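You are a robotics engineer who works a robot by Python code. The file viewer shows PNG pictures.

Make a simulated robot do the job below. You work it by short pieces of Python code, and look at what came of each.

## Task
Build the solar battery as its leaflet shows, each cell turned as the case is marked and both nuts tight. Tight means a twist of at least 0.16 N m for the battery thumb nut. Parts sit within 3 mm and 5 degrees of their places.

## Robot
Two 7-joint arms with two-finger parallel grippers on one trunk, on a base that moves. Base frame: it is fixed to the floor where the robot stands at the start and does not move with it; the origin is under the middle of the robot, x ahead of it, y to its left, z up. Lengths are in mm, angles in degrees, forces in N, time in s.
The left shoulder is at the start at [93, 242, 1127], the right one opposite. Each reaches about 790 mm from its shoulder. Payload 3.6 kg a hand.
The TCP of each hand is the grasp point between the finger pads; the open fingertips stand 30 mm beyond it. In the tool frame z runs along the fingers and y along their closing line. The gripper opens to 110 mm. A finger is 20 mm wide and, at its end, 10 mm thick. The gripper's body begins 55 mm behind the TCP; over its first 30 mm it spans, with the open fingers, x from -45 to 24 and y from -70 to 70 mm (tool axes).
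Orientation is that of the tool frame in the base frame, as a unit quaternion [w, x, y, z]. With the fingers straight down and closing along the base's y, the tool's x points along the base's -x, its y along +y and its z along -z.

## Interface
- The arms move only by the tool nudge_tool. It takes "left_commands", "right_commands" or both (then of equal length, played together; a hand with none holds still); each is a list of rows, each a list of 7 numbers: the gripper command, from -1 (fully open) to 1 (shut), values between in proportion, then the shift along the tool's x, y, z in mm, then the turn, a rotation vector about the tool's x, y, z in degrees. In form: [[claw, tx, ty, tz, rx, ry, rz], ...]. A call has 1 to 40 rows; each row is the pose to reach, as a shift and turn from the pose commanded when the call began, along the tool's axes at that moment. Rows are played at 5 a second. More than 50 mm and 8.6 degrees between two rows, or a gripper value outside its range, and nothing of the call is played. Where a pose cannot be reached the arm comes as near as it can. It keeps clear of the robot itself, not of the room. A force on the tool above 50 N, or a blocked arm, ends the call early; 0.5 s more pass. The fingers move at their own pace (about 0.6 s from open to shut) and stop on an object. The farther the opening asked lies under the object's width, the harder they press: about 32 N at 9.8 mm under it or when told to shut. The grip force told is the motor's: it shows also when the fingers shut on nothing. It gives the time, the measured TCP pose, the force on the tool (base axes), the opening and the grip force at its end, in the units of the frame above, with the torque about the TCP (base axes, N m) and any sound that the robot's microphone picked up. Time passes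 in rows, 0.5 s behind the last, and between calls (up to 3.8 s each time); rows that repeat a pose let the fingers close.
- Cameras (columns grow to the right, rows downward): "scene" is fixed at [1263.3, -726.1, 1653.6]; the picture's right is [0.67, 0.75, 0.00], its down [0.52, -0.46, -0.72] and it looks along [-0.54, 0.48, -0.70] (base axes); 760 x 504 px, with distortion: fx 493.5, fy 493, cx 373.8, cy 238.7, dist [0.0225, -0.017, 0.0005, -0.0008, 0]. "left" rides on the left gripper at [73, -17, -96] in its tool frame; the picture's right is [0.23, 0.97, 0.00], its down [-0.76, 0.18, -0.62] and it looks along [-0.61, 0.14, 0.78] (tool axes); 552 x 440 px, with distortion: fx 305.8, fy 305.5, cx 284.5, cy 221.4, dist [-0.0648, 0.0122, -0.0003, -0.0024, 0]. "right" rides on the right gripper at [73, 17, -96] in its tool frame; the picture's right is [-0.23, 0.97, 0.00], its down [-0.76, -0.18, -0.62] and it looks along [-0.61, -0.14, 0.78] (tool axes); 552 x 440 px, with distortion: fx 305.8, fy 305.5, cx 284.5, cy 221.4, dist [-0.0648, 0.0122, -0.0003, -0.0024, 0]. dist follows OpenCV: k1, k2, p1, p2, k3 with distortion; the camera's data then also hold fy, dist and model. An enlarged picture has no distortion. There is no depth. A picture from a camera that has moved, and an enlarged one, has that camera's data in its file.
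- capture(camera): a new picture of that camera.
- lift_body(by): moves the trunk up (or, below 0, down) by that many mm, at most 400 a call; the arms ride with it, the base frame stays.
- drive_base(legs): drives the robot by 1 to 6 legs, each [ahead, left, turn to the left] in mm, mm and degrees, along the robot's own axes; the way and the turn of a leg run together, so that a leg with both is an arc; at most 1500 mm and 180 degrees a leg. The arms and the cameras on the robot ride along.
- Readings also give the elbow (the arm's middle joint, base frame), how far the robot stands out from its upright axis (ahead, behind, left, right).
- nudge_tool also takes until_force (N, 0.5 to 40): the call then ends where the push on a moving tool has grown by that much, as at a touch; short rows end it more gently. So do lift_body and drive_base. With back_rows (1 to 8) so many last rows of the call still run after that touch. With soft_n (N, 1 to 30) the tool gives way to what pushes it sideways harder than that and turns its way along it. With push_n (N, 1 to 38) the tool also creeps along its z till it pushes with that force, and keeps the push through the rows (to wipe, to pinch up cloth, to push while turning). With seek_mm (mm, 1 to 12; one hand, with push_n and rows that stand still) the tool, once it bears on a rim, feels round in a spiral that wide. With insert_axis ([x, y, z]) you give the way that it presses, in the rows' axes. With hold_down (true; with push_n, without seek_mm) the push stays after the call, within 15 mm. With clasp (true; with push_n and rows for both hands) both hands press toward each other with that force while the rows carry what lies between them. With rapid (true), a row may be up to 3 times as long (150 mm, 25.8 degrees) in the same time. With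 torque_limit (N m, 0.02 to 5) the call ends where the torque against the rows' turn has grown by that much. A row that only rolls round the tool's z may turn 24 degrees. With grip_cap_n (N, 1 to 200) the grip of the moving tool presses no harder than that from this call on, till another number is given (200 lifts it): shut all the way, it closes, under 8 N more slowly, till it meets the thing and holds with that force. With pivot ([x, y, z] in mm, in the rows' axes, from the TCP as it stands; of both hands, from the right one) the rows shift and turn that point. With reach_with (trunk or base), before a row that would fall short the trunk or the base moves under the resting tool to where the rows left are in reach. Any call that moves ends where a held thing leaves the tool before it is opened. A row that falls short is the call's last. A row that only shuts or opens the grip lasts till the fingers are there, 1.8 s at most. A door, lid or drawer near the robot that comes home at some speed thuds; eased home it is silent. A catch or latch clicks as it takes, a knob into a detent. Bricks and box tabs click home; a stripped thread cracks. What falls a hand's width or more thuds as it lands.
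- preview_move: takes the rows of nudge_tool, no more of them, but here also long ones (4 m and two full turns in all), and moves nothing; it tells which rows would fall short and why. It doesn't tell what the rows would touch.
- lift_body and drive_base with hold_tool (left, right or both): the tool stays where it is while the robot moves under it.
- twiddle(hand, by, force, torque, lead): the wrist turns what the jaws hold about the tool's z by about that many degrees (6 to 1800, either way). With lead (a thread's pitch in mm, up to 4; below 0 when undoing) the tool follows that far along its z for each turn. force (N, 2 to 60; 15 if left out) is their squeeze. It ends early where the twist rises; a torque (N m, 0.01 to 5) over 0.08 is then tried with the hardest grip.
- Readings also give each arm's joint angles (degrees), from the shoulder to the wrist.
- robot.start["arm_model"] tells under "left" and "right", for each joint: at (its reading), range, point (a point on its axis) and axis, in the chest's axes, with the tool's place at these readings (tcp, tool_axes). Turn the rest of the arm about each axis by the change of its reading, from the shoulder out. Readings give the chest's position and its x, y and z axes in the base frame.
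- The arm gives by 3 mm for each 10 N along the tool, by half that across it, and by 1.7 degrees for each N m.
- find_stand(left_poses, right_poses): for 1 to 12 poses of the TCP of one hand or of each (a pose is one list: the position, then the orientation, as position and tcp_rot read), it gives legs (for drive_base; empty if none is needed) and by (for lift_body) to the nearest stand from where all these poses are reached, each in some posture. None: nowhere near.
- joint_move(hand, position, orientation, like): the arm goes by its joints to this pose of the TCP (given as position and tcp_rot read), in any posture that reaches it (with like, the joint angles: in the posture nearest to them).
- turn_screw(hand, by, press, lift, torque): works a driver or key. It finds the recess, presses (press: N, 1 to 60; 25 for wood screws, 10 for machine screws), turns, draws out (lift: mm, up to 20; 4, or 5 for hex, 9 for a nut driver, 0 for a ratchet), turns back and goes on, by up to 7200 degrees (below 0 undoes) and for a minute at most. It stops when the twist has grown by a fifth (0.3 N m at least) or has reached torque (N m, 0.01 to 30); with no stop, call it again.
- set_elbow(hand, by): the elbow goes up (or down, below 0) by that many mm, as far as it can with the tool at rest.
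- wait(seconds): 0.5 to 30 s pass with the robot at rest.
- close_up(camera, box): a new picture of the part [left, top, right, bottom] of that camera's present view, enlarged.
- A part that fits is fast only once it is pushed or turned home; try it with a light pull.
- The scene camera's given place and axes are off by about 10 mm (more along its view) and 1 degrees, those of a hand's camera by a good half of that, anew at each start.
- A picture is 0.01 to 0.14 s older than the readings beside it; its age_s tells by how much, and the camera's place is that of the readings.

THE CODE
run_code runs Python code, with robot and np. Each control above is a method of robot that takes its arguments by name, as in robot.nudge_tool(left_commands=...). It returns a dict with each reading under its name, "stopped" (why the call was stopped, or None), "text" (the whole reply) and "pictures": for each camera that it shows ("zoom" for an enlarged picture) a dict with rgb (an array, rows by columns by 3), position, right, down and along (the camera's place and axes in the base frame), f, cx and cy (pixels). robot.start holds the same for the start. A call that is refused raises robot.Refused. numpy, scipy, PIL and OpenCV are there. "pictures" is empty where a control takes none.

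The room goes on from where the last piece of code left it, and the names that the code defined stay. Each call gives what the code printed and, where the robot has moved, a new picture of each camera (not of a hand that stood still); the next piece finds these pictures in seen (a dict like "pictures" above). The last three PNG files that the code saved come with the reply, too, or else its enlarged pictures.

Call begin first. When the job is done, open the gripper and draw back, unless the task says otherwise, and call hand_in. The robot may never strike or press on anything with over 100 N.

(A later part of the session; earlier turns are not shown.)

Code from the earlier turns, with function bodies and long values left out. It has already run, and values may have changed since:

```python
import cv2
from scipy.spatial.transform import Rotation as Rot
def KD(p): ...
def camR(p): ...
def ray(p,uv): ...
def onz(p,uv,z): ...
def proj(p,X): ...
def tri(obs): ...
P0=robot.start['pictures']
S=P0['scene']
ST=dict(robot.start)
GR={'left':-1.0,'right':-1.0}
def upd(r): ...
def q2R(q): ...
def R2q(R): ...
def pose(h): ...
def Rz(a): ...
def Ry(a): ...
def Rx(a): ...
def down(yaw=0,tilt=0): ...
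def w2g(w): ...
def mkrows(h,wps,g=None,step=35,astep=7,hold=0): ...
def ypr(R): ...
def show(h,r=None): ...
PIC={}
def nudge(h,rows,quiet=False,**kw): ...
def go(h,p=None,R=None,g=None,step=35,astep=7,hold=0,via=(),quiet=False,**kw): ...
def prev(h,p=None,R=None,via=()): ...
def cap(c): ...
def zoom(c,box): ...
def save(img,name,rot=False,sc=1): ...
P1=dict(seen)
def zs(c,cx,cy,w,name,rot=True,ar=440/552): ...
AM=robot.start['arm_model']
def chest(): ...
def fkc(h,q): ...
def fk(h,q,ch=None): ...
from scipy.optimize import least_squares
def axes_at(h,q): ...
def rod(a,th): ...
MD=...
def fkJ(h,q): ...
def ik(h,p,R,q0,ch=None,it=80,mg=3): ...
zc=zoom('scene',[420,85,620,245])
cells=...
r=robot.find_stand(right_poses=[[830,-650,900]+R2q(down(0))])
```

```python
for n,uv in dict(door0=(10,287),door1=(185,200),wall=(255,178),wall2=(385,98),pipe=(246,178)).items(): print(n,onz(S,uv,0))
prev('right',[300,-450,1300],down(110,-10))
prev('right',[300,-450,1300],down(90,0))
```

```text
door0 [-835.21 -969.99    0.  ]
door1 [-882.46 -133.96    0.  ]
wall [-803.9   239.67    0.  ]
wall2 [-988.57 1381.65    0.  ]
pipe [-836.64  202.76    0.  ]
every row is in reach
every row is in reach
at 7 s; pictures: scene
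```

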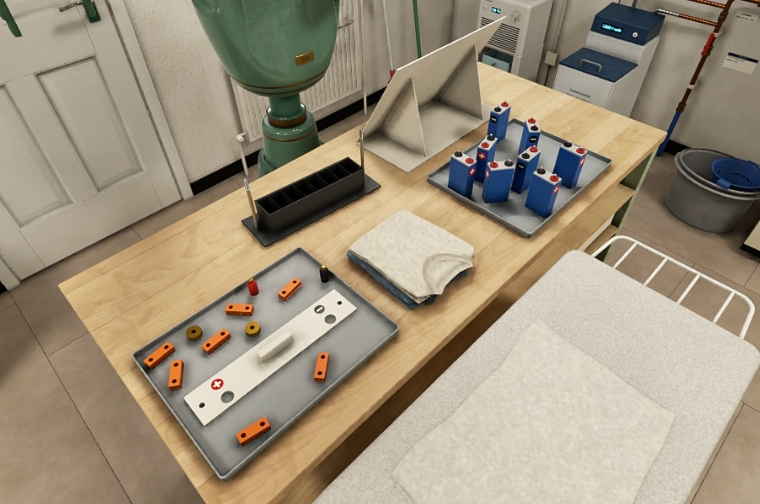

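```python
def nudge(h,rows,quiet=False,**kw):
    r=upd(robot.nudge_tool(**{h+'_commands':rows},**kw)); GR[h]=rows[-1][0]
    if not quiet: show(h)
    for l in r['text'].split('\n'):
        if any(w in l for w in('reach','short','sound','heard','click','thud','stopp','left the','felt','sank','touch','seek','push')): print('  >>',l)
    return r
r=go('right',[280,-450,1200],down(100,-12))
p=cap('right');save(p,'a.png',True,2)
```

```text
right p [ 281.8 -450.2 1199.6] ypr [100.27  12.32  -0.12] F [-0.4, 0.5, -0.6] T [0.0, -0.01, -0.03] w 110.4 gf 0.0 stop None
at 11 s; pictures: scene, right, a.png
```

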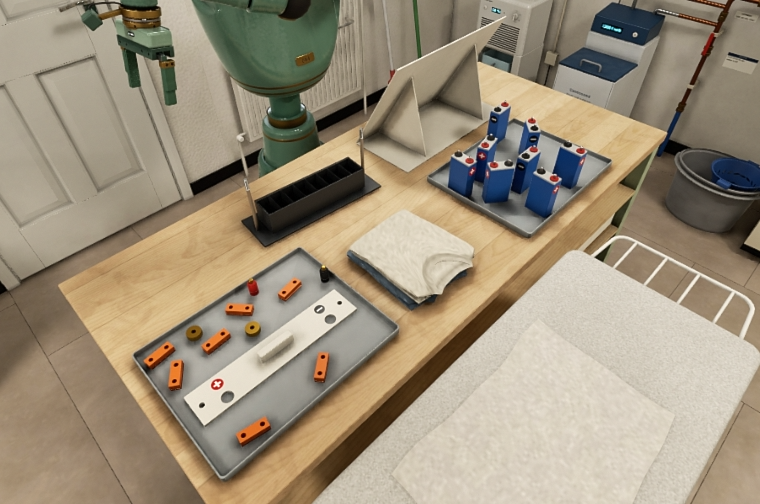

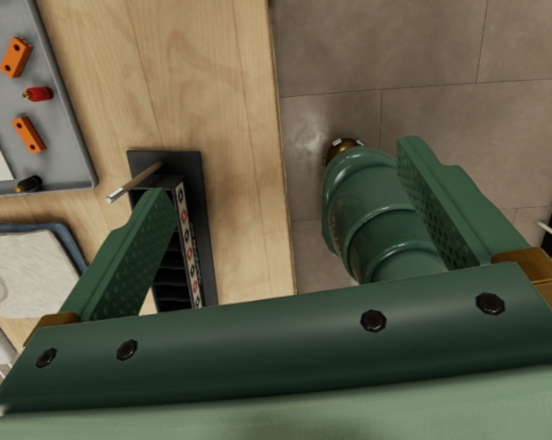

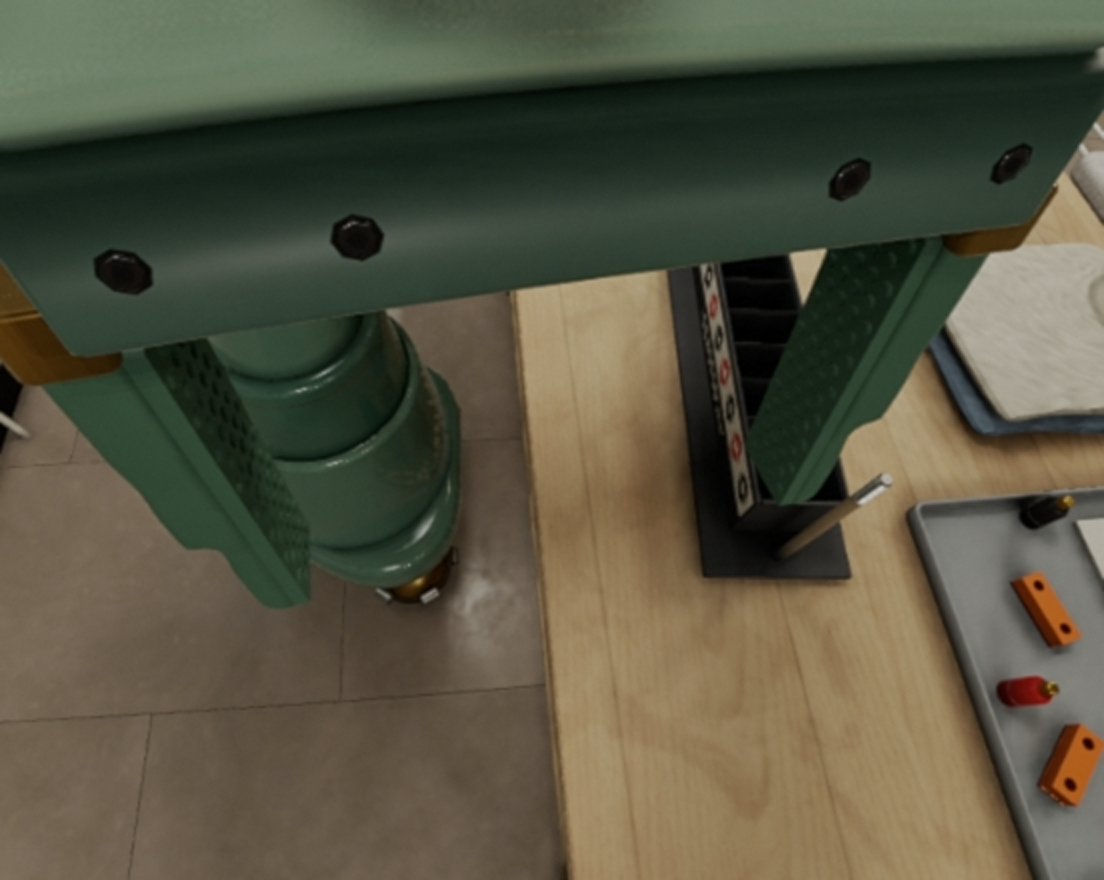

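```python
p=PIC['right']
for uv in [(268,5),(283,150),(296,292)]: print('edge',onz(p,uv,865))
for uv,z in [((343,139),80),((324,160),80),((322,230),200),((322,200),200)]: print('base',onz(p,uv,z))
for uv in [(127,151),(200,151)]: print('plate',onz(p,uv,870))
print(tri([(p,(200,151)),(S,(241,222)),(P1['right'],(384,114))]))
print(tri([(p,(108,199)),(S,(245,181))]))
# shelves front edge
print(tri([(P0['right'],(245,57)),(P1['right'],(250,50))]))
```

```text
edge [ 311.4  -579.07  865.  ]
edge [ 302.12 -397.62  865.  ]
edge [ 290.89 -135.12  865.  ]
base [ 114.19 -248.86   80.  ]
base [ 188.63 -165.96   80.  ]
base [202.21  93.39 200.  ]
base [203.27 -39.61 200.  ]
plate [ 536.2  -406.86  870.  ]
plate [ 423.9 -401.9  870. ]
(array([ 419.02, -397.98,  877.48]), [6.06, 9.27, 5.31])
(array([ 478.24, -387.04, 1027.79]), [4.89, 4.89])
(array([ 368.66, -742.79,  -60.7 ]), [0.07, 0.07])
at 11 s; pictures: none, as the robot has not moved
```

```python
PA=PIC['right']
r=go('right',[130,-600,1050],down(30,0),via=[([200,-560,1150],down(60,0))])
p=cap('right');save(p,'a.png',True,2);print(ST['right_elbow'])
```

```text
right p [ 127.7 -599.2 1049.8] ypr [29.66 -0.31  0.27] F [-0.4, -0.9, -0.1] T [0.02, -0.01, 0.01] w 110.4 gf 0.1 stop None
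[282.7, -366.6, 1173.9]
at 14 s; pictures: scene, right, a.png
```

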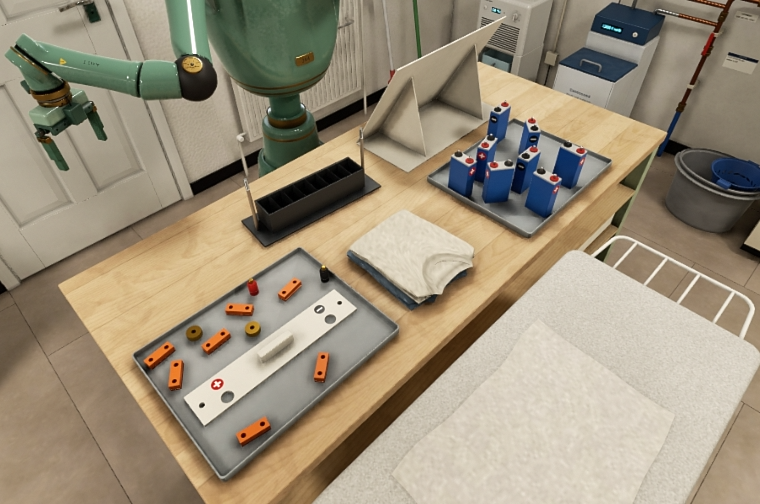

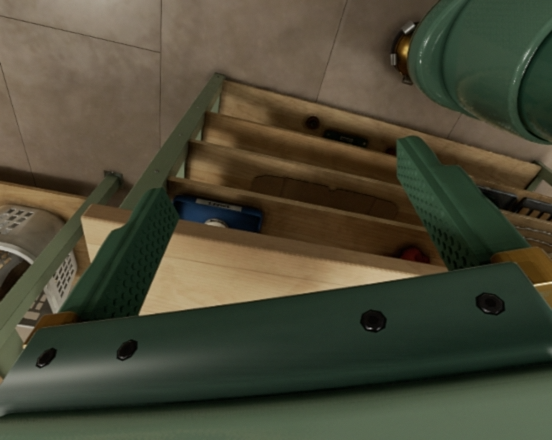

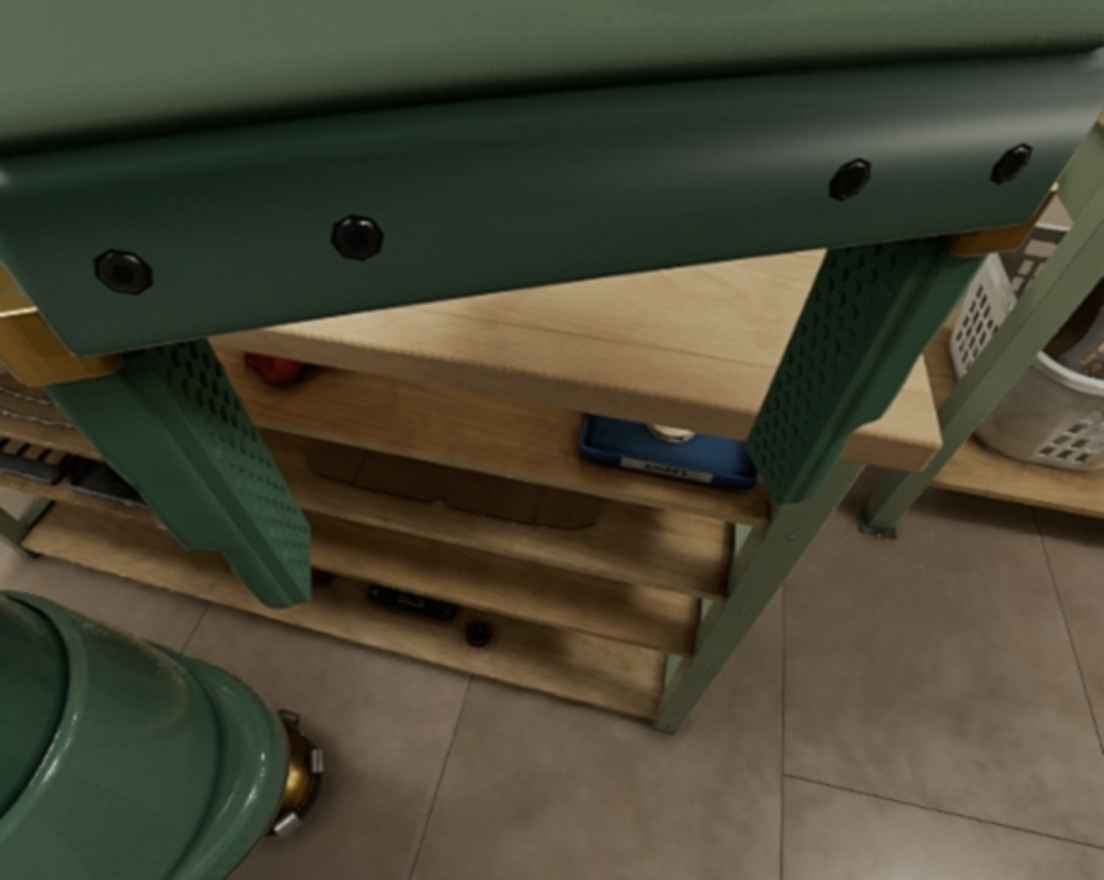

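```python
p=PIC['right']
print(onz(p,(216,73),0),onz(p,(540,163),0))
for z in (40,80,120):
    print(z,onz(p,(226,81),z),onz(p,(400,125),z),onz(p,(535,162),z))
print('wheel',onz(p,(391,58),60),onz(p,(410,22),60),onz(p,(409,84),60))
print(tri([(p,(83,217)),(P0['right'],(139,153)),(P1['right'],(178,108))]))
```

```text
[ 363.32 -770.04    0.  ] [306.31 631.35   0.  ]
40 [ 368.88 -727.8    40.  ] [335.91 -75.82  40.  ] [300.6 562.1  40. ]
80 [ 357.51 -723.92   80.  ] [325.73 -95.55  80.  ] [291.7 519.3  80. ]
120 [ 346.14 -720.05  120.  ] [ 315.56 -115.27  120.  ] [282.8  476.49 120.  ]
wheel [ 137.06 -226.39   60.  ] [  26.58 -218.12   60.  ] [ 191.5 -128.    60. ]
(array([ 314.75, -776.04,  879.49]), [1.07, 2.65, 1.79])
at 14 s; pictures: none, as the robot has not moved
```

```python
r=go('right',[250,-430,1200],down(30,0))
prev('left',[330,400,1290],down(-45,0),via=[([300,400,1230],down(-45,0))])
print(ST['right_elbow'],ST['stands out'])
```

```text
right p [ 250.7 -429.2 1198.9] ypr [29.8   0.06 -0.22] F [0.7, 0.5, -0.3] T [-0.01, -0.01, 0.01] w 110.4 gf 0.2 stop None
every row is in reach
[339.9, -166.9, 1298.2] [404.0, 285.0, 461.0, 495.0]
at 16 s; pictures: scene, right
```

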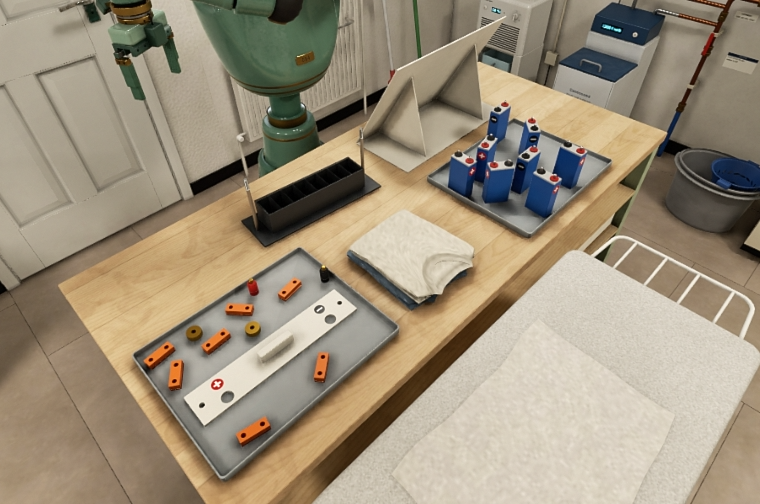

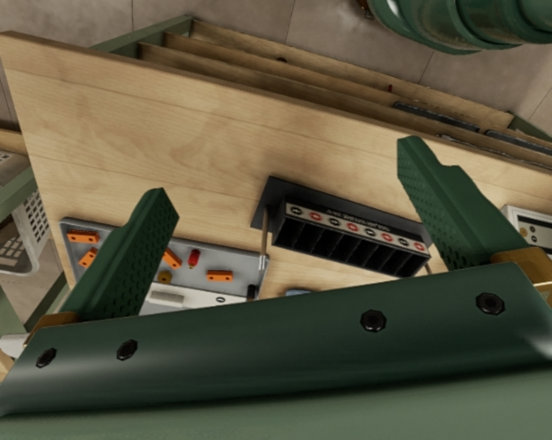

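```python
z=zs('right',345,230,200,'a.png')
r=go('left',[330,400,1290],down(-45,0),via=[([300,400,1230],down(-45,0))])
print(ST['left_elbow'],ST['left_joint angles'],ST['stands out'])
```

```text
left p [ 327.6  399.7 1290.6] ypr [-44.77   0.04   0.11] F [-0.1, -0.6, 0.2] T [-0.02, 0.01, -0.03] w 110.0 gf 0.0 stop None
[334.4, 143.2, 1352.1] [93.6, -23.2, 61.0, 117.2, 9.1, 154.8, -28.2] [404.0, 285.0, 461.0, 495.0]
at 17 s; pictures: scene, left, a.png
```

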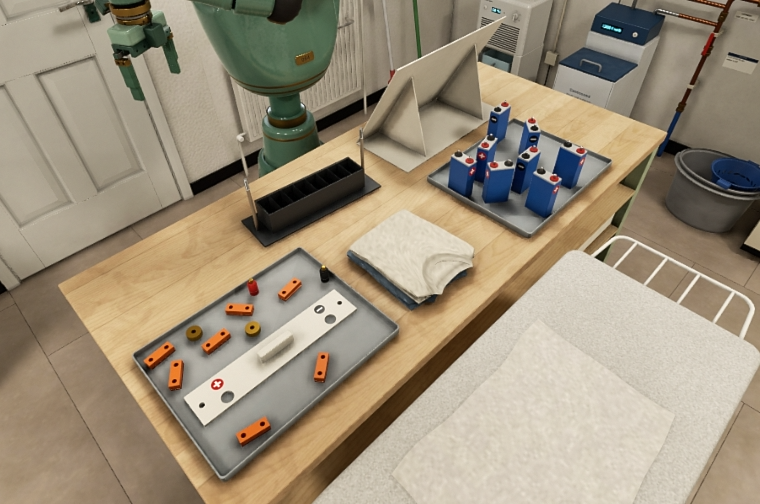

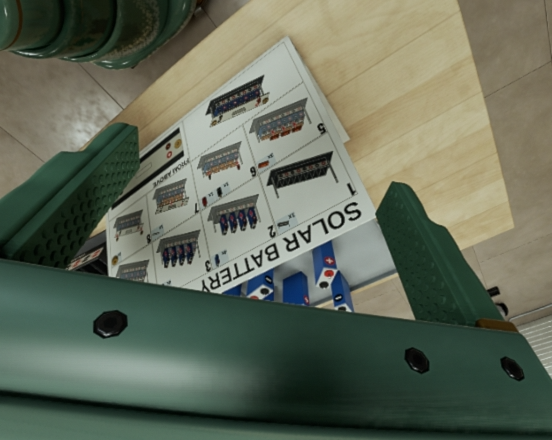

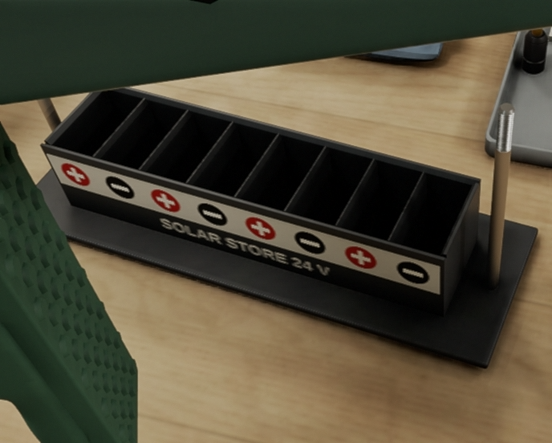

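```python
z=zs('left',300,185,120,'a.png')
r=upd(robot.drive_base(legs=[[15,110,0],[0,0,-72]]));print(r['text'])
```

```text
time_s: 21.6
left_position: [498.4, -78.3, 1289.0]
left_tcp_rot: [0.002, 0.85, 0.526, 0.0]
left_wrist_force: [-1.0, 0.2, -0.2]
left_ft_torque: [-0.01, 0.02, -0.02]
left_gripper_width: 110.0
left_finger_force: 0.1
left_joint angles: [93.5, -23.2, 60.9, 117.3, 9.2, 154.9, -28.3]
left_elbow: [255.9, -163.4, 1346.1]
right_position: [-314.8, -261.5, 1200.3]
right_tcp_rot: [0.001, 0.359, 0.933, 0.0]
right_wrist_force: [0.3, 0.2, -0.3]
right_ft_torque: [0.02, -0.01, 0.02]
right_gripper_width: 110.4
right_finger_force: 0.1
right_joint angles: [85.1, -18.4, 70.3, 134.0, 31.3, 137.3, -17.1]
right_elbow: [-41.8, -266.0, 1302.2]
trunk travel left (down, up): [-446.0, 317.0]
robot x, y, heading: [18.3, 111.1, -71.8]
stands out: [404.0, 314.0, 461.0, 495.0]
chest position: [19.8, 93.0, 1332.8]
chest axes: [[0.3107, -0.9492, -0.0491], [0.9504, 0.3111, -0.0002], [0.0155, -0.0466, 0.9988]]
at 22 s; pictures: scene, right, left, a.png
```

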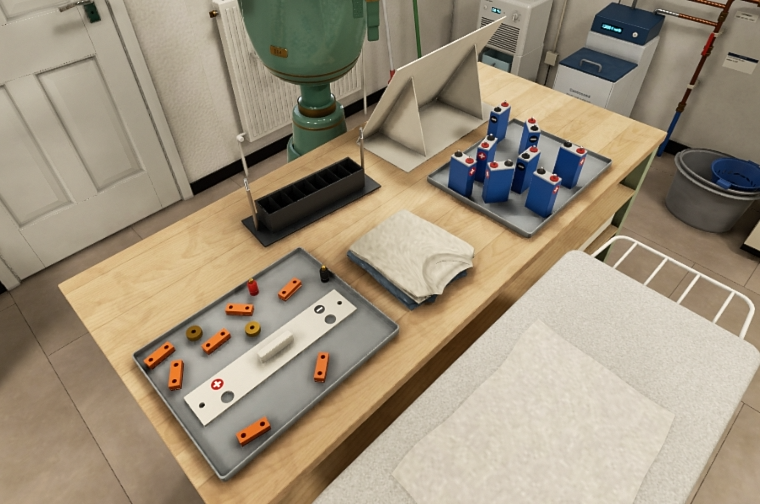

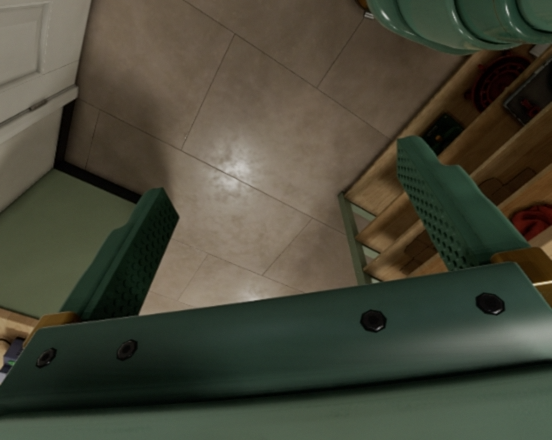

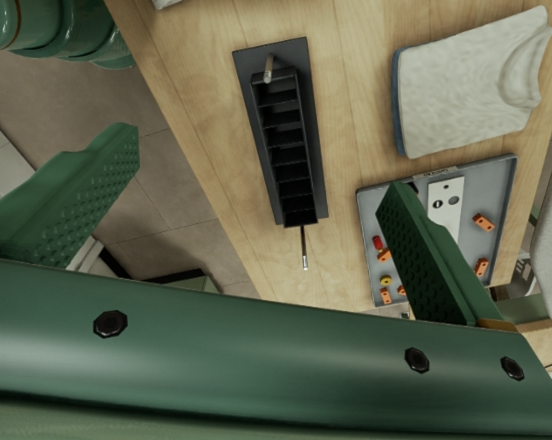

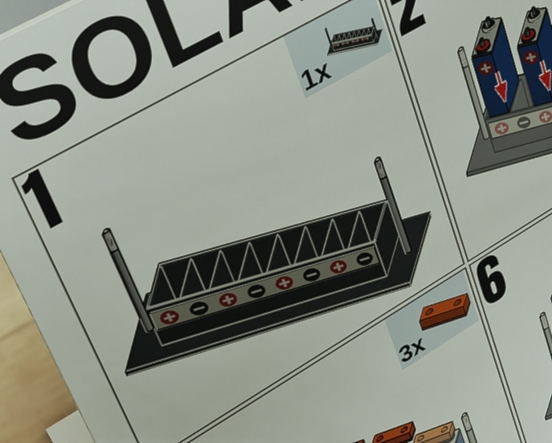

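```python
q0=ST['left_joint angles']
for pp in ([700,200,1150],[690,180,990],[820,180,990],[800,320,990],[590,330,990],[470,-110,990],[470,-330,990],[470,-110,1130],[600,-50,1150]):
    q,e,P=ik('left',pp,down(-90),q0);print(pp,q.round(),round(e,1),P[3])
```

```text
[700, 200, 1150] [101.  33.  91.  95.  52. 102.   2.] 0.0 [ 515.57  -21.74 1365.65]
[690, 180, 990] [ 65.  26. 105.  91.  81. 107.   6.] 0.0 [ 482.55  -21.03 1199.76]
[820, 180, 990] [ 50.  50.  94.  39.  96. 106.  37.] 0.0 [ 541.56  107.11 1211.14]
[800, 320, 990] [ 27.  60. 109.  35. 105. 107.  26.] 0.0 [ 540.33  195.35 1209.21]
[590, 330, 990] [ 65.  42. 122. 106.  81. 102. -25.] 0.0 [ 529.41   49.31 1217.47]
[470, -110, 990] [ 30. -20.  46. 116.  75. 156.  38.] 14.3 [ 221.21  -25.03 1074.21]
[470, -330, 990] [ 52. -10.  32.  61. 105. 126.  95.] 0.0 [ 295.98 -100.84 1148.38]
[470, -110, 1130] [ 62. -20.  58. 125.  36. 158.  10.] 79.2 [ 259.65 -130.7  1192.51]
[600, -50, 1150] [ 95. -10.  91. 109.  53. 108.  29.] 0.0 [ 329.93 -154.25 1343.97]
at 22 s; pictures: none, as the robot has not moved
```

```python
prev('left',[700,290,1210],down(-90),via=[([620,50,1270],down(-100))])
r=go('left',[700,290,1210],down(-90),via=[([620,50,1270],down(-100))],hold=2)
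print(ST['left_elbow'],ST['left_joint angles'])
p=cap('left');z=zs('left',270,130,300,'a.png')
```

```text
every row is in reach
left p [ 701.3  289.5 1210.4] ypr [-90.     0.    -0.16] F [0.6, -0.5, 0.4] T [0.05, 0.0, 0.01] w 110.0 gf 0.1 stop None
[555.0, 53.2, 1324.9] [89.6, 48.6, 77.0, 88.2, 43.4, 133.4, -23.8]
at 25 s; pictures: scene, left, a.png
```

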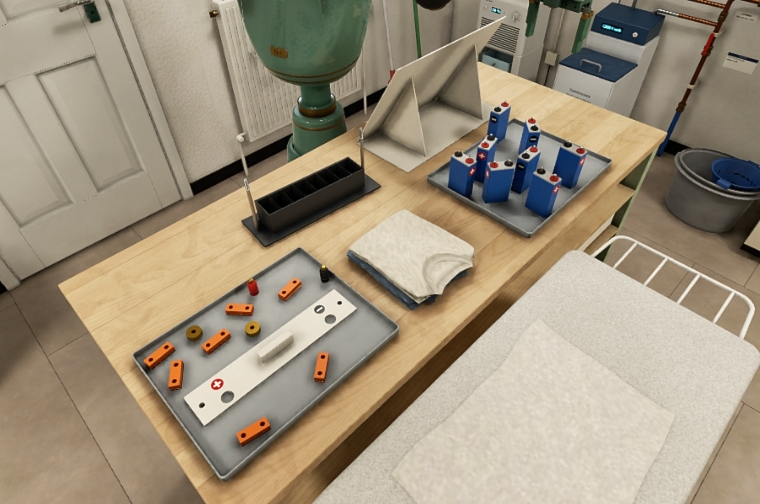

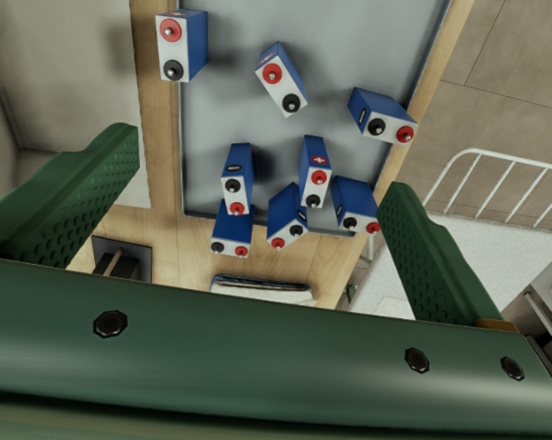

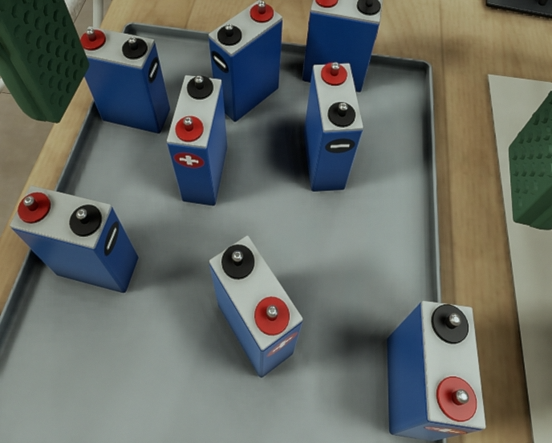

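```python
p=PIC['left']
c0={'A':((171,31),(173,70)),'B':((272,73),(291,102)),'C':((237,208),(233,186)),'D':((319,177),(313,200)),'E':((241,251),(217,247)),'F':((278,242),(296,229)),'G':((372,227),(350,223)),'H':((405,133),(377,126))}
CT={}
for k,(a,b) in c0.items():
    A,e1=tri([(p,a),(zc,np.array(cells[k][0])+[0,6])]);B,e2=tri([(p,b),(zc,np.array(cells[k][1])+[0,6])])
    CT[k]=np.array([onz(p,a,988),onz(p,b,988)]);print(k,A,e1,CT[k].mean(0),np.linalg.norm(CT[k][0]-CT[k][1]))
def zat(c,X,mm,p=None,name=None,minw=80):
    p=p or cap(c);uv=proj(p,X)[0];d=(np.array(X)-p['position'])@np.array(p['along'])
    if d<20 or not(5<uv[0]<547 and 5<uv[1]<435): return None
    return zs(c,uv[0],uv[1],max(minw,min(550,mm*p['f']/d)),name)
VC=[]
def cellview():
    p=cap('left');v=dict(p=p,z={},q=ST['left_joint angles'],pose=pose('left'))
    for k in CT:
        z=zat('left',CT[k].mean(0),110,p)
        if z is not None: v['z'][k]=z
    VC.append(v);return v
v=cellview()
def sheet(ims,name,n=4,sc=.5):
    ims=[cv2.resize(np.array(i['rgb'] if isinstance(i,dict) else i,np.uint8),(int(552*sc),int(440*sc)),interpolation=cv2.INTER_AREA) for i in ims]
    while len(ims)%n: ims.append(ims[0]*0)
    save(np.vstack([np.hstack(ims[i:i+n]) for i in range(0,len(ims),n)]),name)
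sheet(list(v['z'].values()),'a.png',4,.6)
z=v['z']['B'];print({k:x for k,x in z.items() if k!='rgb'});print({k:x for k,x in v['p'].items() if k!='rgb'})
```

```text
A [ 603.77  314.01 1002.86] [8.52, 8.52] [592.39 291.16 988.  ] 33.82510886991894
B [ 696.52  299.9  1002.19] [9.61, 9.61] [700.35 280.94 988.  ] 33.67267910024924
C [684.8  135.23 996.98] [8.86, 8.86] [672.09 139.34 988.  ] 33.24847894725146
D [773.63 199.76 995.11] [10.42, 10.42] [767.36 174.32 988.  ] 33.77740866819924
E [699.7   60.87 994.97] [8.63, 8.63] [675.04  48.26 988.  ] 34.603328696990744
F [747.    88.3  994.48] [8.67, 8.67] [750.05  91.96 988.  ] 34.398427411279194
G [866.49 141.94 994.25] [11.15, 11.15] [843.51 133.01 988.  ] 31.905448567253472
H [849.41 273.6  995.8 ] [11.4, 11.4] [825.68 266.4  988.  ] 33.42150311145136
{'position': array([ 684.5,  362.3, 1307.1]), 'right': array([ 0.97,  0.23, -0.  ]), 'down': array([ 0.18, -0.76,  0.62]), 'along': array([ 0.14, -0.61, -0.78]), 'f': 1457.4, 'cx': 291.3, 'cy': 871.3, 'age_s': 0.072}
{'position': array([ 684.5,  362.3, 1307.1]), 'right': array([ 0.97,  0.23, -0.  ]), 'down': array([ 0.18, -0.76,  0.62]), 'along': array([ 0.14, -0.61, -0.78]), 'f': 305.8, 'cx': 284.5, 'cy': 221.4, 'fy': 305.5, 'dist': array([-0.06,  0.01, -0.  , -0.  ,  0.  ]), 'model': 'radial', 'age_s': 0.072}
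at 25 s; pictures: a.png
```

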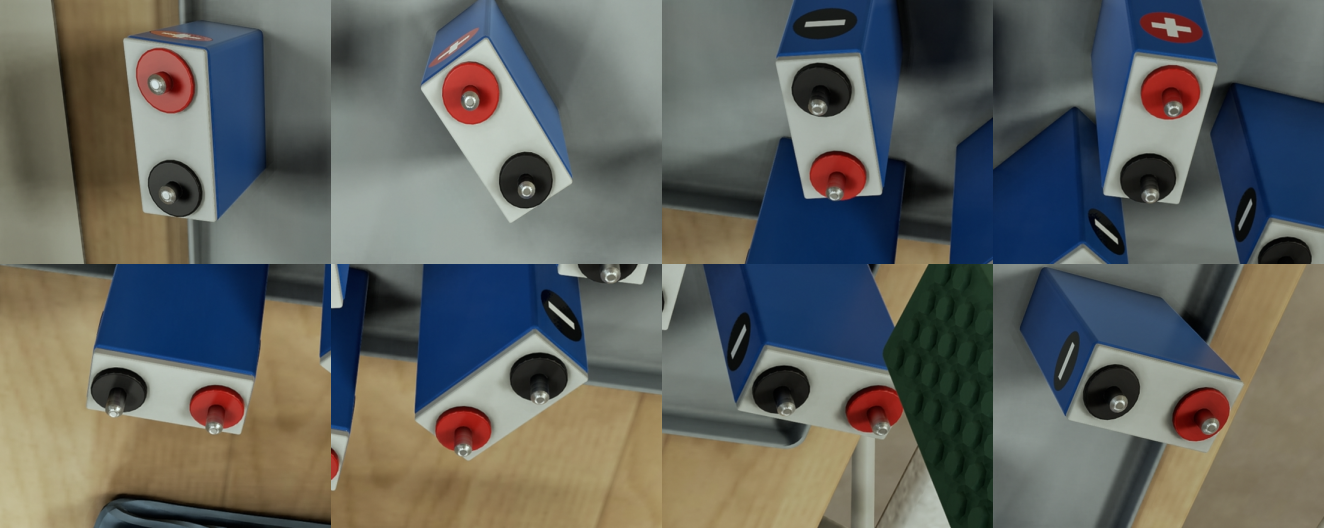

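```python
poses=[([670,230,1190],down(-40,0)),([650,170,1150],down(0,-12)),([690,80,1200],down(50,0)),([700,230,1130],down(-90,-18)),([740,260,1200],down(-140,0)),([760,190,1150],down(-185,-12)),([730,90,1170],down(-235,0))]
for pp,R in poses:
    r=go('left',pp,R,hold=3,astep=8)
    print('   ',ST['left_elbow'],ST['left_joint angles'])
    v=cellview()
sheet([v['p'] for v in VC],'a.png',4,.65)
```

```text
left p [ 669.6  229.8 1190.7] ypr [-39.99   0.01   0.36] F [0.6, 0.1, 0.6] T [0.0, 0.03, 0.05] w 110.0 gf 0.1 stop None
    [525.0, -5.1, 1287.6] [80.6, 36.5, 79.1, 102.1, 41.5, 141.0, 20.6]
left p [ 648.6  171.5 1149.4] ypr [-0.15 12.06 -0.36] F [-0.2, 0.4, -0.5] T [-0.01, 0.02, -0.02] w 110.0 gf 0.0 stop None
    [500.2, -39.5, 1277.5] [80.2, 28.1, 84.9, 99.4, 34.0, 141.7, 67.7]
left p [ 689.9   79.5 1200.1] ypr [49.9  -0.21 -0.1 ] F [0.7, -0.1, 0.2] T [0.02, -0.02, 0.01] w 110.0 gf 0.1 stop None
    [465.1, -81.0, 1295.4] [83.8, 19.1, 73.5, 96.6, 41.2, 142.1, 132.9]
left p [ 701.   229.6 1131.1] ypr [-89.87  18.15  -0.23] F [-0.6, -0.2, -0.3] T [0.03, -0.03, 0.0] w 110.0 gf 0.1 stop None
    [507.0, -40.8, 1348.8] [97.3, 29.4, 95.2, 95.7, 51.8, 80.9, 17.3]
left p [ 739.6  261.1 1199. ] ypr [-140.01    0.      0.  ] F [-0.2, 0.5, -0.7] T [0.0, -0.06, 0.01] w 110.0 gf 0.0 stop None
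    [532.2, 69.8, 1454.9] [129.5, 44.0, 86.2, 79.3, 33.6, 88.0, -33.8]
left p [ 758.7  188.3 1150.5] ypr [174.94  11.83   0.05] F [0.3, -0.7, -1.2] T [-0.01, -0.03, 0.04] w 110.0 gf 0.0 stop None
    [513.8, 48.1, 1481.2] [134.4, 37.8, 101.9, 89.7, 46.7, 56.9, -66.8]
left p [ 730.6   90.4 1171.4] ypr [124.97   0.36  -0.06] F [-0.1, 0.5, 0.7] T [-0.01, 0.01, 0.02] w 110.0 gf 0.1 stop None
    [488.6, 23.4, 1505.0] [137.4, 30.3, 112.7, 86.6, 21.9, 65.1, -92.8]
at 42 s; pictures: scene, left, a.png
```

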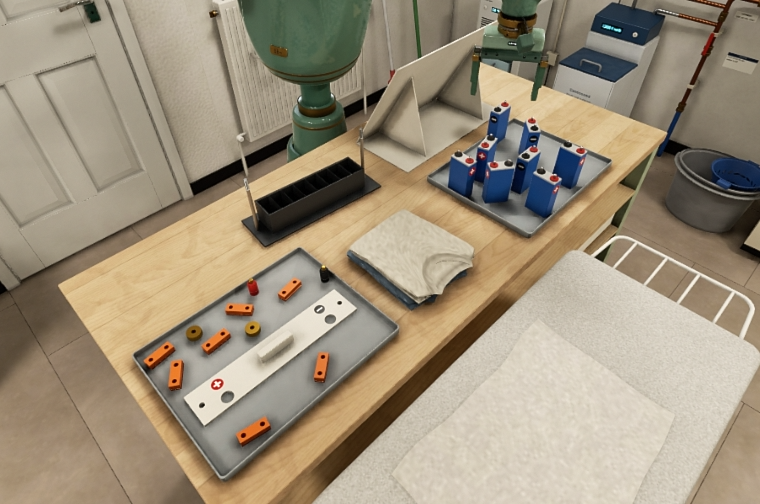

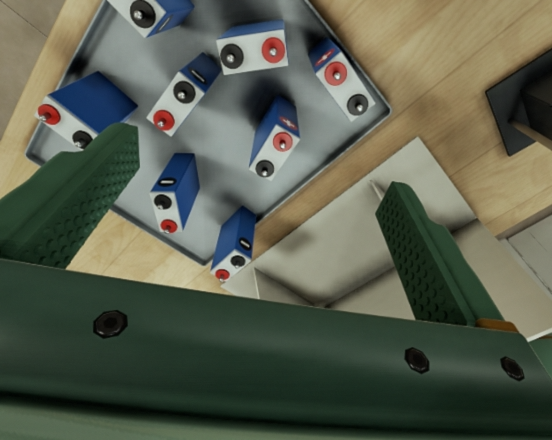

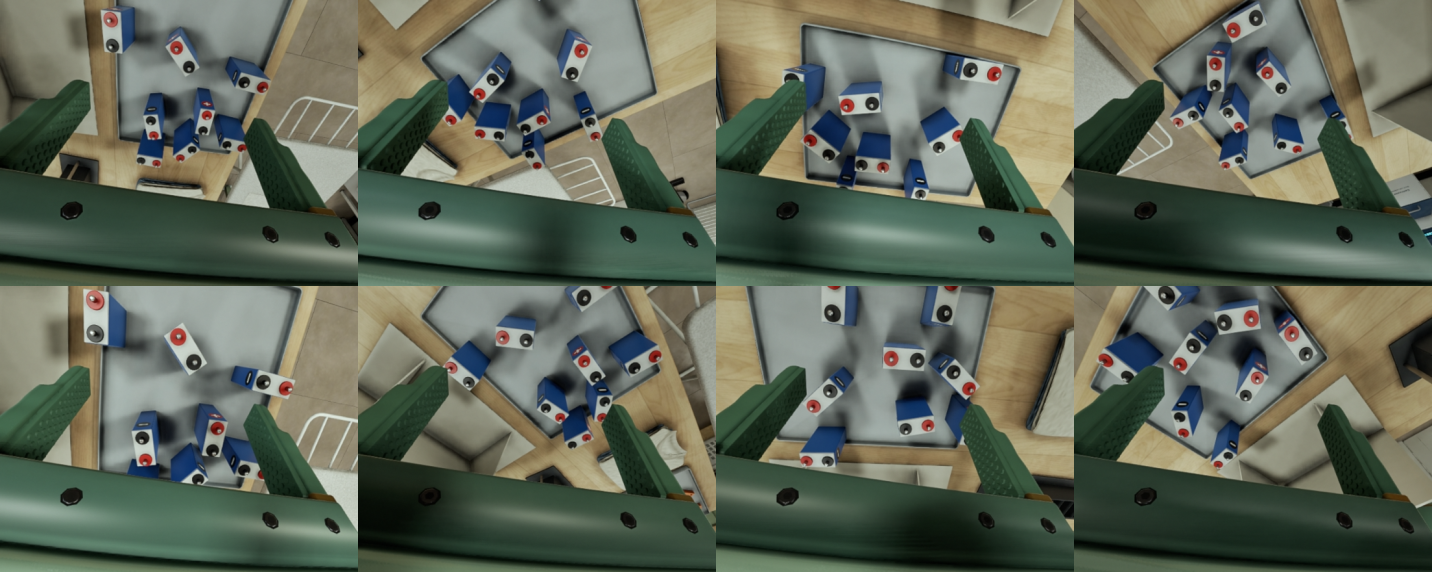

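```python
NOM={}
for h in('left','right'):
    p=robot.start['pictures'][h]
    sg=1 if h=='left' else -1
    # exact nominal mount from the stated axes
    al=np.array([-0.6067,0.1417*sg,0.7822]);al/=np.linalg.norm(al)
    rt=np.array([0.2274*sg,0.9738,0]);rt-=al*(rt@al);rt/=np.linalg.norm(rt)
    NOM[h]=(np.array([73.,-17*sg,-96]),np.array([rt,np.cross(al,rt),al]).T)
CAL={'left':np.zeros(6),'right':np.zeros(6)}
def onorm(R):
    u,_,vt=np.linalg.svd(R);return u@vt
def toolof(p,h):
    t,Rc=NOM[h];R=onorm(camR(p))@Rc.T;return np.array(p['position'])-R@t,R
def fix(p,h,cal=None,dp=None):
    cal=CAL[h] if cal is None else cal
    T,R=toolof(p,h);t,Rc=NOM[h]
    if dp is not None: T=T+dp[:3];R=Rot.from_rotvec(np.radians(dp[3:])).as_matrix()@R
    C=R@Rot.from_rotvec(np.radians(cal[3:])).as_matrix()@Rc
    o=dict(p);o['position']=T+R@(t+cal[:3]);o['right'],o['down'],o['along']=C.T;return o
for v in VC[:4]:
    T,R=toolof(v['p'],'left');print(T-v['pose'][0],Rot.from_matrix(R.T@v['pose'][1]).as_rotvec(degrees=True))
def ortho(p,c,z,size,res=.15,ang=0):
    sx,sy=(size,size) if np.isscalar(size) else size
    nx,ny=int(sx/res),int(sy/res);u,w=np.meshgrid((np.arange(nx)-(nx-1)/2)*res,(np.arange(ny)-(ny-1)/2)*res)
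    # picture right = -y, picture down = -x (as the robot sees the table), turned by ang
    ex=Rz(ang)@np.array([0,-1.,0]);ey=Rz(ang)@np.array([-1.,0,0]);c3=np.array([c[0],c[1],z],float)
    X=c3+u[...,None]*ex+w[...,None]*ey
    cc=(X.reshape(-1,3)-p['position'])@camR(p);K,d=KD(p);x=cc[:,0]/cc[:,2];y=cc[:,1]/cc[:,2];r2=x*x+y*y
    k=1+d[0]*r2+d[1]*r2*r2;xd=x*k+2*d[2]*x*y+d[3]*(r2+2*x*x);yd=y*k+d[2]*(r2+2*y*y)+2*d[3]*x*y
    mu=(K[0,0]*xd+K[0,2]).reshape(ny,nx).astype(np.float32);mv=(K[1,1]*yd+K[1,2]).reshape(ny,nx).astype(np.float32)
    im=cv2.remap(np.array(p['rgb'],np.uint8),mu,mv,cv2.INTER_LINEAR,borderValue=(0,255,0))
    return im,(lambda uv:c3+(uv[0]-(nx-1)/2)*res*ex+(uv[1]-(ny-1)/2)*res*ey)
def fitcirc(P):
    c=P.mean(0);x=np.r_[c,np.linalg.norm(P-c,axis=1).mean()]
    s=least_squares(lambda x:np.linalg.norm(P-x[:2],axis=1)-x[2],x,loss='cauchy',f_scale=1.)
    return s.x,np.mean(abs(s.fun)<2.5)
def discs(im,kind,rmin,rmax,res=.15):
    f=cv2.GaussianBlur(im,(0,0),1).astype(float);R_,G_,B_=f[...,0],f[...,1],f[...,2]
    m=((R_-G_>45)&(R_>1.6*G_)) if kind=='red' else ((f.max(2)<85)&(abs(B_-R_)<22)&(G_-R_<10))
    m=cv2.morphologyEx(m.astype(np.uint8),cv2.MORPH_OPEN,np.ones((3,3)))
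    out=[]
    for c in cv2.findContours(m,cv2.RETR_EXTERNAL,cv2.CHAIN_APPROX_NONE)[0]:
        if len(c)<100 or len(c)>1500: continue
        x,q=fitcirc(c[:,0].astype(float))
        if rmin<x[2]*res<rmax and q>.55: out.append((x,q))
    return out
OB=[];ims=[]
for i,v in enumerate(VC):
    for k,z in v['z'].items():
        zf=fix(z,'left');im,bk=ortho(zf,CT[k].mean(0),988,80);dr=im.copy()
        for j,kind in enumerate(('red','black')):
            ds=[(np.linalg.norm(bk(x)-CT[k][j]),x,q) for x,q in discs(im,kind,8.5,12.5)]
            ds=[d for d in ds if d[0]<17]
            if ds:
                _,x,q=min(ds,key=lambda d:d[0]);OB.append((i,k,j,z,proj(zf,bk(x))[0],x[2]*.15,q));cv2.circle(dr,(int(x[0]),int(x[1])),int(x[2]),(255,255,0),2)
        ims.append(cv2.resize(dr,(552,440)))
print(len(OB),np.mean([o[5] for o in OB]));sheet(ims,'a.png',8,.3)
```

```text
[-0.09 -0.06  0.54] [ 0.08 -0.11 -0.12]
[-0.15  0.58 -0.79] [-0.12  0.04 -0.02]
[ 0.77 -0.74  0.57] [-0.04 -0.1  -0.02]
[ 1.08 -0.07  0.67] [ 0.    0.02 -0.08]
71 9.792952710822782
at 42 s; pictures: a.png
```

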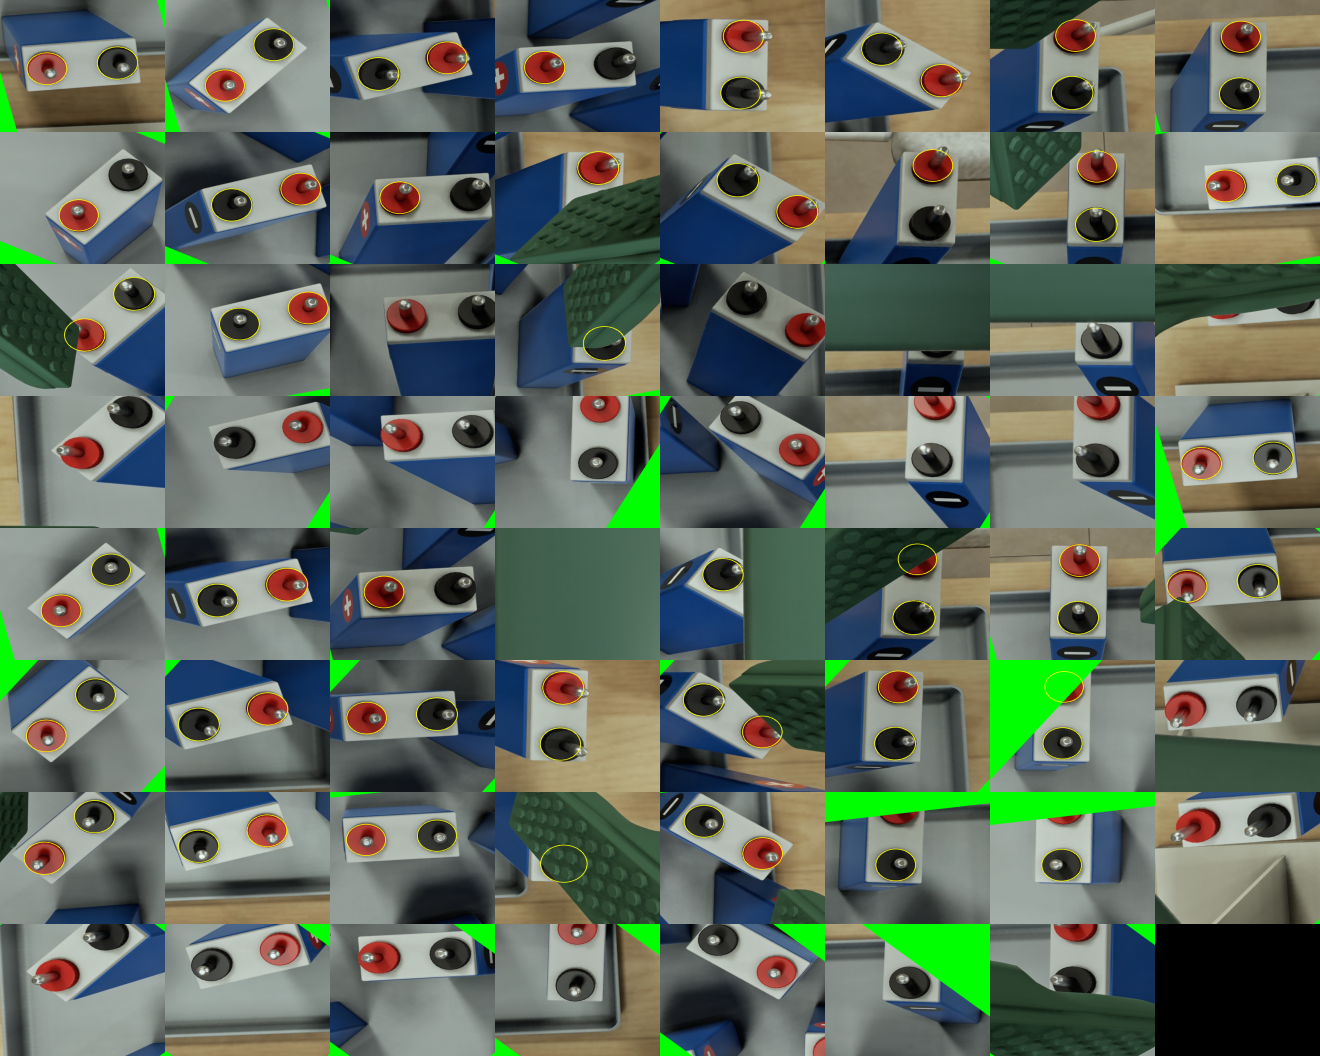

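```python
def nrm(p,uv):
    K,d=KD(p);return cv2.undistortPoints(np.array([[uv]],float),K,d)[0,0]
def BA(obs,X0,h,freecal=True,sp=.45,sa=.07,so=.15,samez=None,verbose=True):
    # obs: (view id, point key, picture, uv)
    keys=sorted({o[1] for o in obs},key=str);vs=sorted({o[0] for o in obs},key=str);t,Rc=NOM[h]
    TT={};
    for o in obs: TT[o[0]]=toolof(o[2],h)
    T=np.array([TT[v][0] for v in vs]);R=np.array([TT[v][1] for v in vs])
    vi=np.array([vs.index(o[0]) for o in obs]);ki=np.array([keys.index(o[1]) for o in obs]);N=np.array([nrm(o[2],o[3]) for o in obs])
    c0=CAL[h].copy();nk=len(keys);nv=len(vs)
    def res(x,raw=False):
        cal=x[:6];X=x[6:6+3*nk].reshape(-1,3);D=x[6+3*nk:].reshape(-1,6)
        Rv=Rot.from_rotvec(np.radians(D[:,3:])).as_matrix()@R
        C=Rv@Rot.from_rotvec(np.radians(cal[3:])).as_matrix()@Rc;O=T+D[:,:3]+Rv@(t+cal[:3])
        c=np.einsum('ni,nij->nj',X[ki]-O[vi],C[vi]);e=c[:,:2]-N*c[:,2:]
        if raw: return e
        en=np.linalg.norm(e,axis=1,keepdims=True)/so;w=np.sqrt(np.log1p(en**2/4)*4)/(en+1e-9)
        ex=[]
        if samez:
            for g in samez:
                zz=np.array([X[keys.index(k),2] for k in g if k in keys]);ex+=list((zz-zz.mean())/.1)
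        pc=cal/np.array([8,8,8,1,1,1]) if freecal else (cal-c0)/1e-3
        return np.r_[(e/so*w).ravel(),(D/np.array([sp]*3+[sa]*3)).ravel(),pc,ex]
    x0=np.r_[c0,np.array([X0[k] for k in keys]).ravel(),np.zeros(6*nv)]
    so_=so
    for so in (so_*30,so_*5,so_):
        s=least_squares(res,x0,x_scale='jac');x0=s.x
    e=np.linalg.norm(res(s.x,True),axis=1);cov=np.linalg.inv(s.jac.T@s.jac)
    if verbose: print('cal',s.x[:6],'+-',np.sqrt(np.diag(cov))[:6],'med err',np.median(e).round(3),'n>0.6',(e>.6).sum(),'of',len(e))
    return s.x[:6],{k:s.x[6+3*i:9+3*i] for i,k in enumerate(keys)},{v:s.x[6+3*nk+6*i:12+3*nk+6*i] for i,v in enumerate(vs)},e
X={(k,j):CT[k][j] for k in CT for j in (0,1)}
for it in range(2):
    obs=[(o[0],(o[1],o[2]),o[3],o[4]) for o in OB if o[6]>.7]
    cal,X2,D,e=BA(obs,X,'left',samez=[list(X)]);X.update(X2);CAL['left']=cal
    for k in CT: CT[k]=np.array([X[k,0],X[k,1]])
    OB=[]
    for i,v in enumerate(VC):
        for k,z in v['z'].items():
            zf=fix(z,'left');im,bk=ortho(zf,CT[k].mean(0),CT[k][0,2],80)
            for j,kind in enumerate(('red','black')):
                ds=[(np.linalg.norm(bk(x)-CT[k][j]),x,q) for x,q in discs(im,kind,8.5,12.5)]
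                ds=[d for d in ds if d[0]<4]
                if ds:
                    _,x,q=min(ds,key=lambda d:d[0]);OB.append((i,k,j,z,proj(zf,bk(x))[0],x[2]*.15,q))
print(np.array(list(D.values())),np.median([o[5] for o in OB]))
for k in CT:
    d=CT[k][0]-CT[k][1];print(k,CT[k].mean(0),np.linalg.norm(d).round(2),np.degrees(np.arctan2(d[1],d[0])).round(1))
```

```text
cal [-4.81  7.89  6.02 -0.36  0.06 -0.17] +- [0.86 0.79 1.82 0.09 0.08 0.34] med err 0.081 n>0.6 0 of 47
cal [-5.31  7.08  5.7  -0.35  0.16 -0.53] +- [0.73 0.69 1.66 0.07 0.08 0.27] med err 0.082 n>0.6 0 of 61
[[-0.12 -0.26 -0.06 -0.03 -0.04 -0.25]
 [ 0.28  0.5   0.08  0.01 -0.01  0.07]
 [ 0.16  0.12 -0.62  0.01  0.    0.06]
 [-0.36 -0.09 -0.19 -0.    0.03  0.02]
 [-0.78 -0.3  -0.64  0.    0.02  0.06]
 [ 0.02 -0.19  0.27 -0.02  0.01 -0.03]
 [ 0.81 -0.12  0.97  0.01 -0.05  0.02]
 [-0.01  0.34  0.18  0.03 -0.01  0.06]] 9.617814433368656
A [603.45 287.11 985.61] 34.09 95.8
B [710.39 276.17 985.58] 33.98 136.5
C [682.56 137.06 985.58] 34.05 -73.5
D [777.02 170.58 985.61] 33.98 94.3
E [675.04  48.26 988.  ] 34.6 -0.0
F [760.61  87.97 985.6 ] 34.0 -124.0
G [853.47 129.95 985.57] 34.22 -1.9
H [834.67 261.64 985.57] 34.32 -0.6
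at 42 s; pictures: none, as the robot has not moved
```

```python
def drawpts(p,pts,col=(255,255,0),im=None,r=3):
    im=np.array(p['rgb'],np.uint8).copy() if im is None else im
    for u in proj(p,np.array(pts)):
        if abs(u).max()<5000: cv2.circle(im,(int(round(u[0]*16)),int(round(u[1]*16))),r*16,col,1,cv2.LINE_AA,4)
    return im
def drawline(p,pts,im,col=(255,255,0),closed=True):
    u=proj(p,np.array(pts))
    if abs(u).max()<20000: cv2.polylines(im,[np.round(u*16).astype(np.int32)],closed,col,1,cv2.LINE_AA,4)
    return im
def fingerview(h,name='a.png'):
    p=cap(h);T,R=toolof(p,h);w=ST[h+'_gripper_width'];ims=[];zz=[]
    for sg in(-1,1):
        z=zat(h,T+R@np.array([0,sg*w/2,18]),70,fix(p,h));zf=fix(z,h);im=np.array(z['rgb'],np.uint8).copy()
        drawline(zf,[T+R@np.array([x,sg*w/2,zz_]) for x,zz_ in[(10,-10),(10,30),(-10,30),(-10,-10)]],im)
        drawline(zf,[T+R@np.array([10,sg*(w/2+y),zz_]) for y,zz_ in[(0,30),(10,30),(10,0)]],im,(0,255,255),False)
        ims.append(im);zz.append(z)
    sheet(ims,name,2,1.2);return zz
FZ=fingerview('left')
```

```text
at 42 s; pictures: a.png
```

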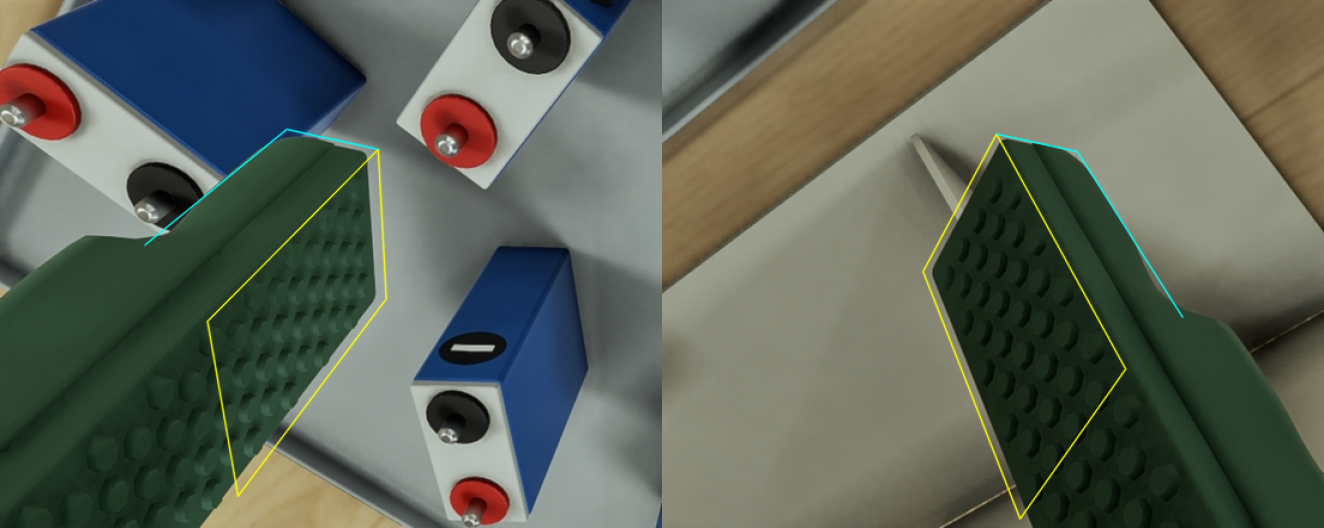

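```python
for pp,R in [([560,-240,1130],down(-180,0)),([480,-170,1150],down(-90,0)),([410,-240,1130],down(0,0)),([480,-330,1130],down(60,0))]:
    q,e,P=ik('left',pp,R,[95,-10,91,109,53,108,29]);print(pp,q.round(),round(e,1),P[3])
prev('left',[560,-240,1130],down(-180,0),via=[([660,-60,1170],down(-200))])
```

```text
[560, -240, 1130] [ 99. -18. 102.  81.  53.  97. -19.] 0.0 [ 284.53 -160.75 1361.3 ]
[480, -170, 1150] [121. -20. 123. 111.  51.  77.  69.] 57.6 [ 262.37 -138.31 1455.33]
[410, -240, 1130] [ 59. -20.  45. 108.  35. 161. 123.] 158.4 [ 254.26 -126.38 1184.88]
[480, -330, 1130] [ 67.  -8.  32.  61.  54. 161. 169.] 153.8 [ 319.35 -136.34 1222.36]
every row is in reach
at 42 s; pictures: scene
```

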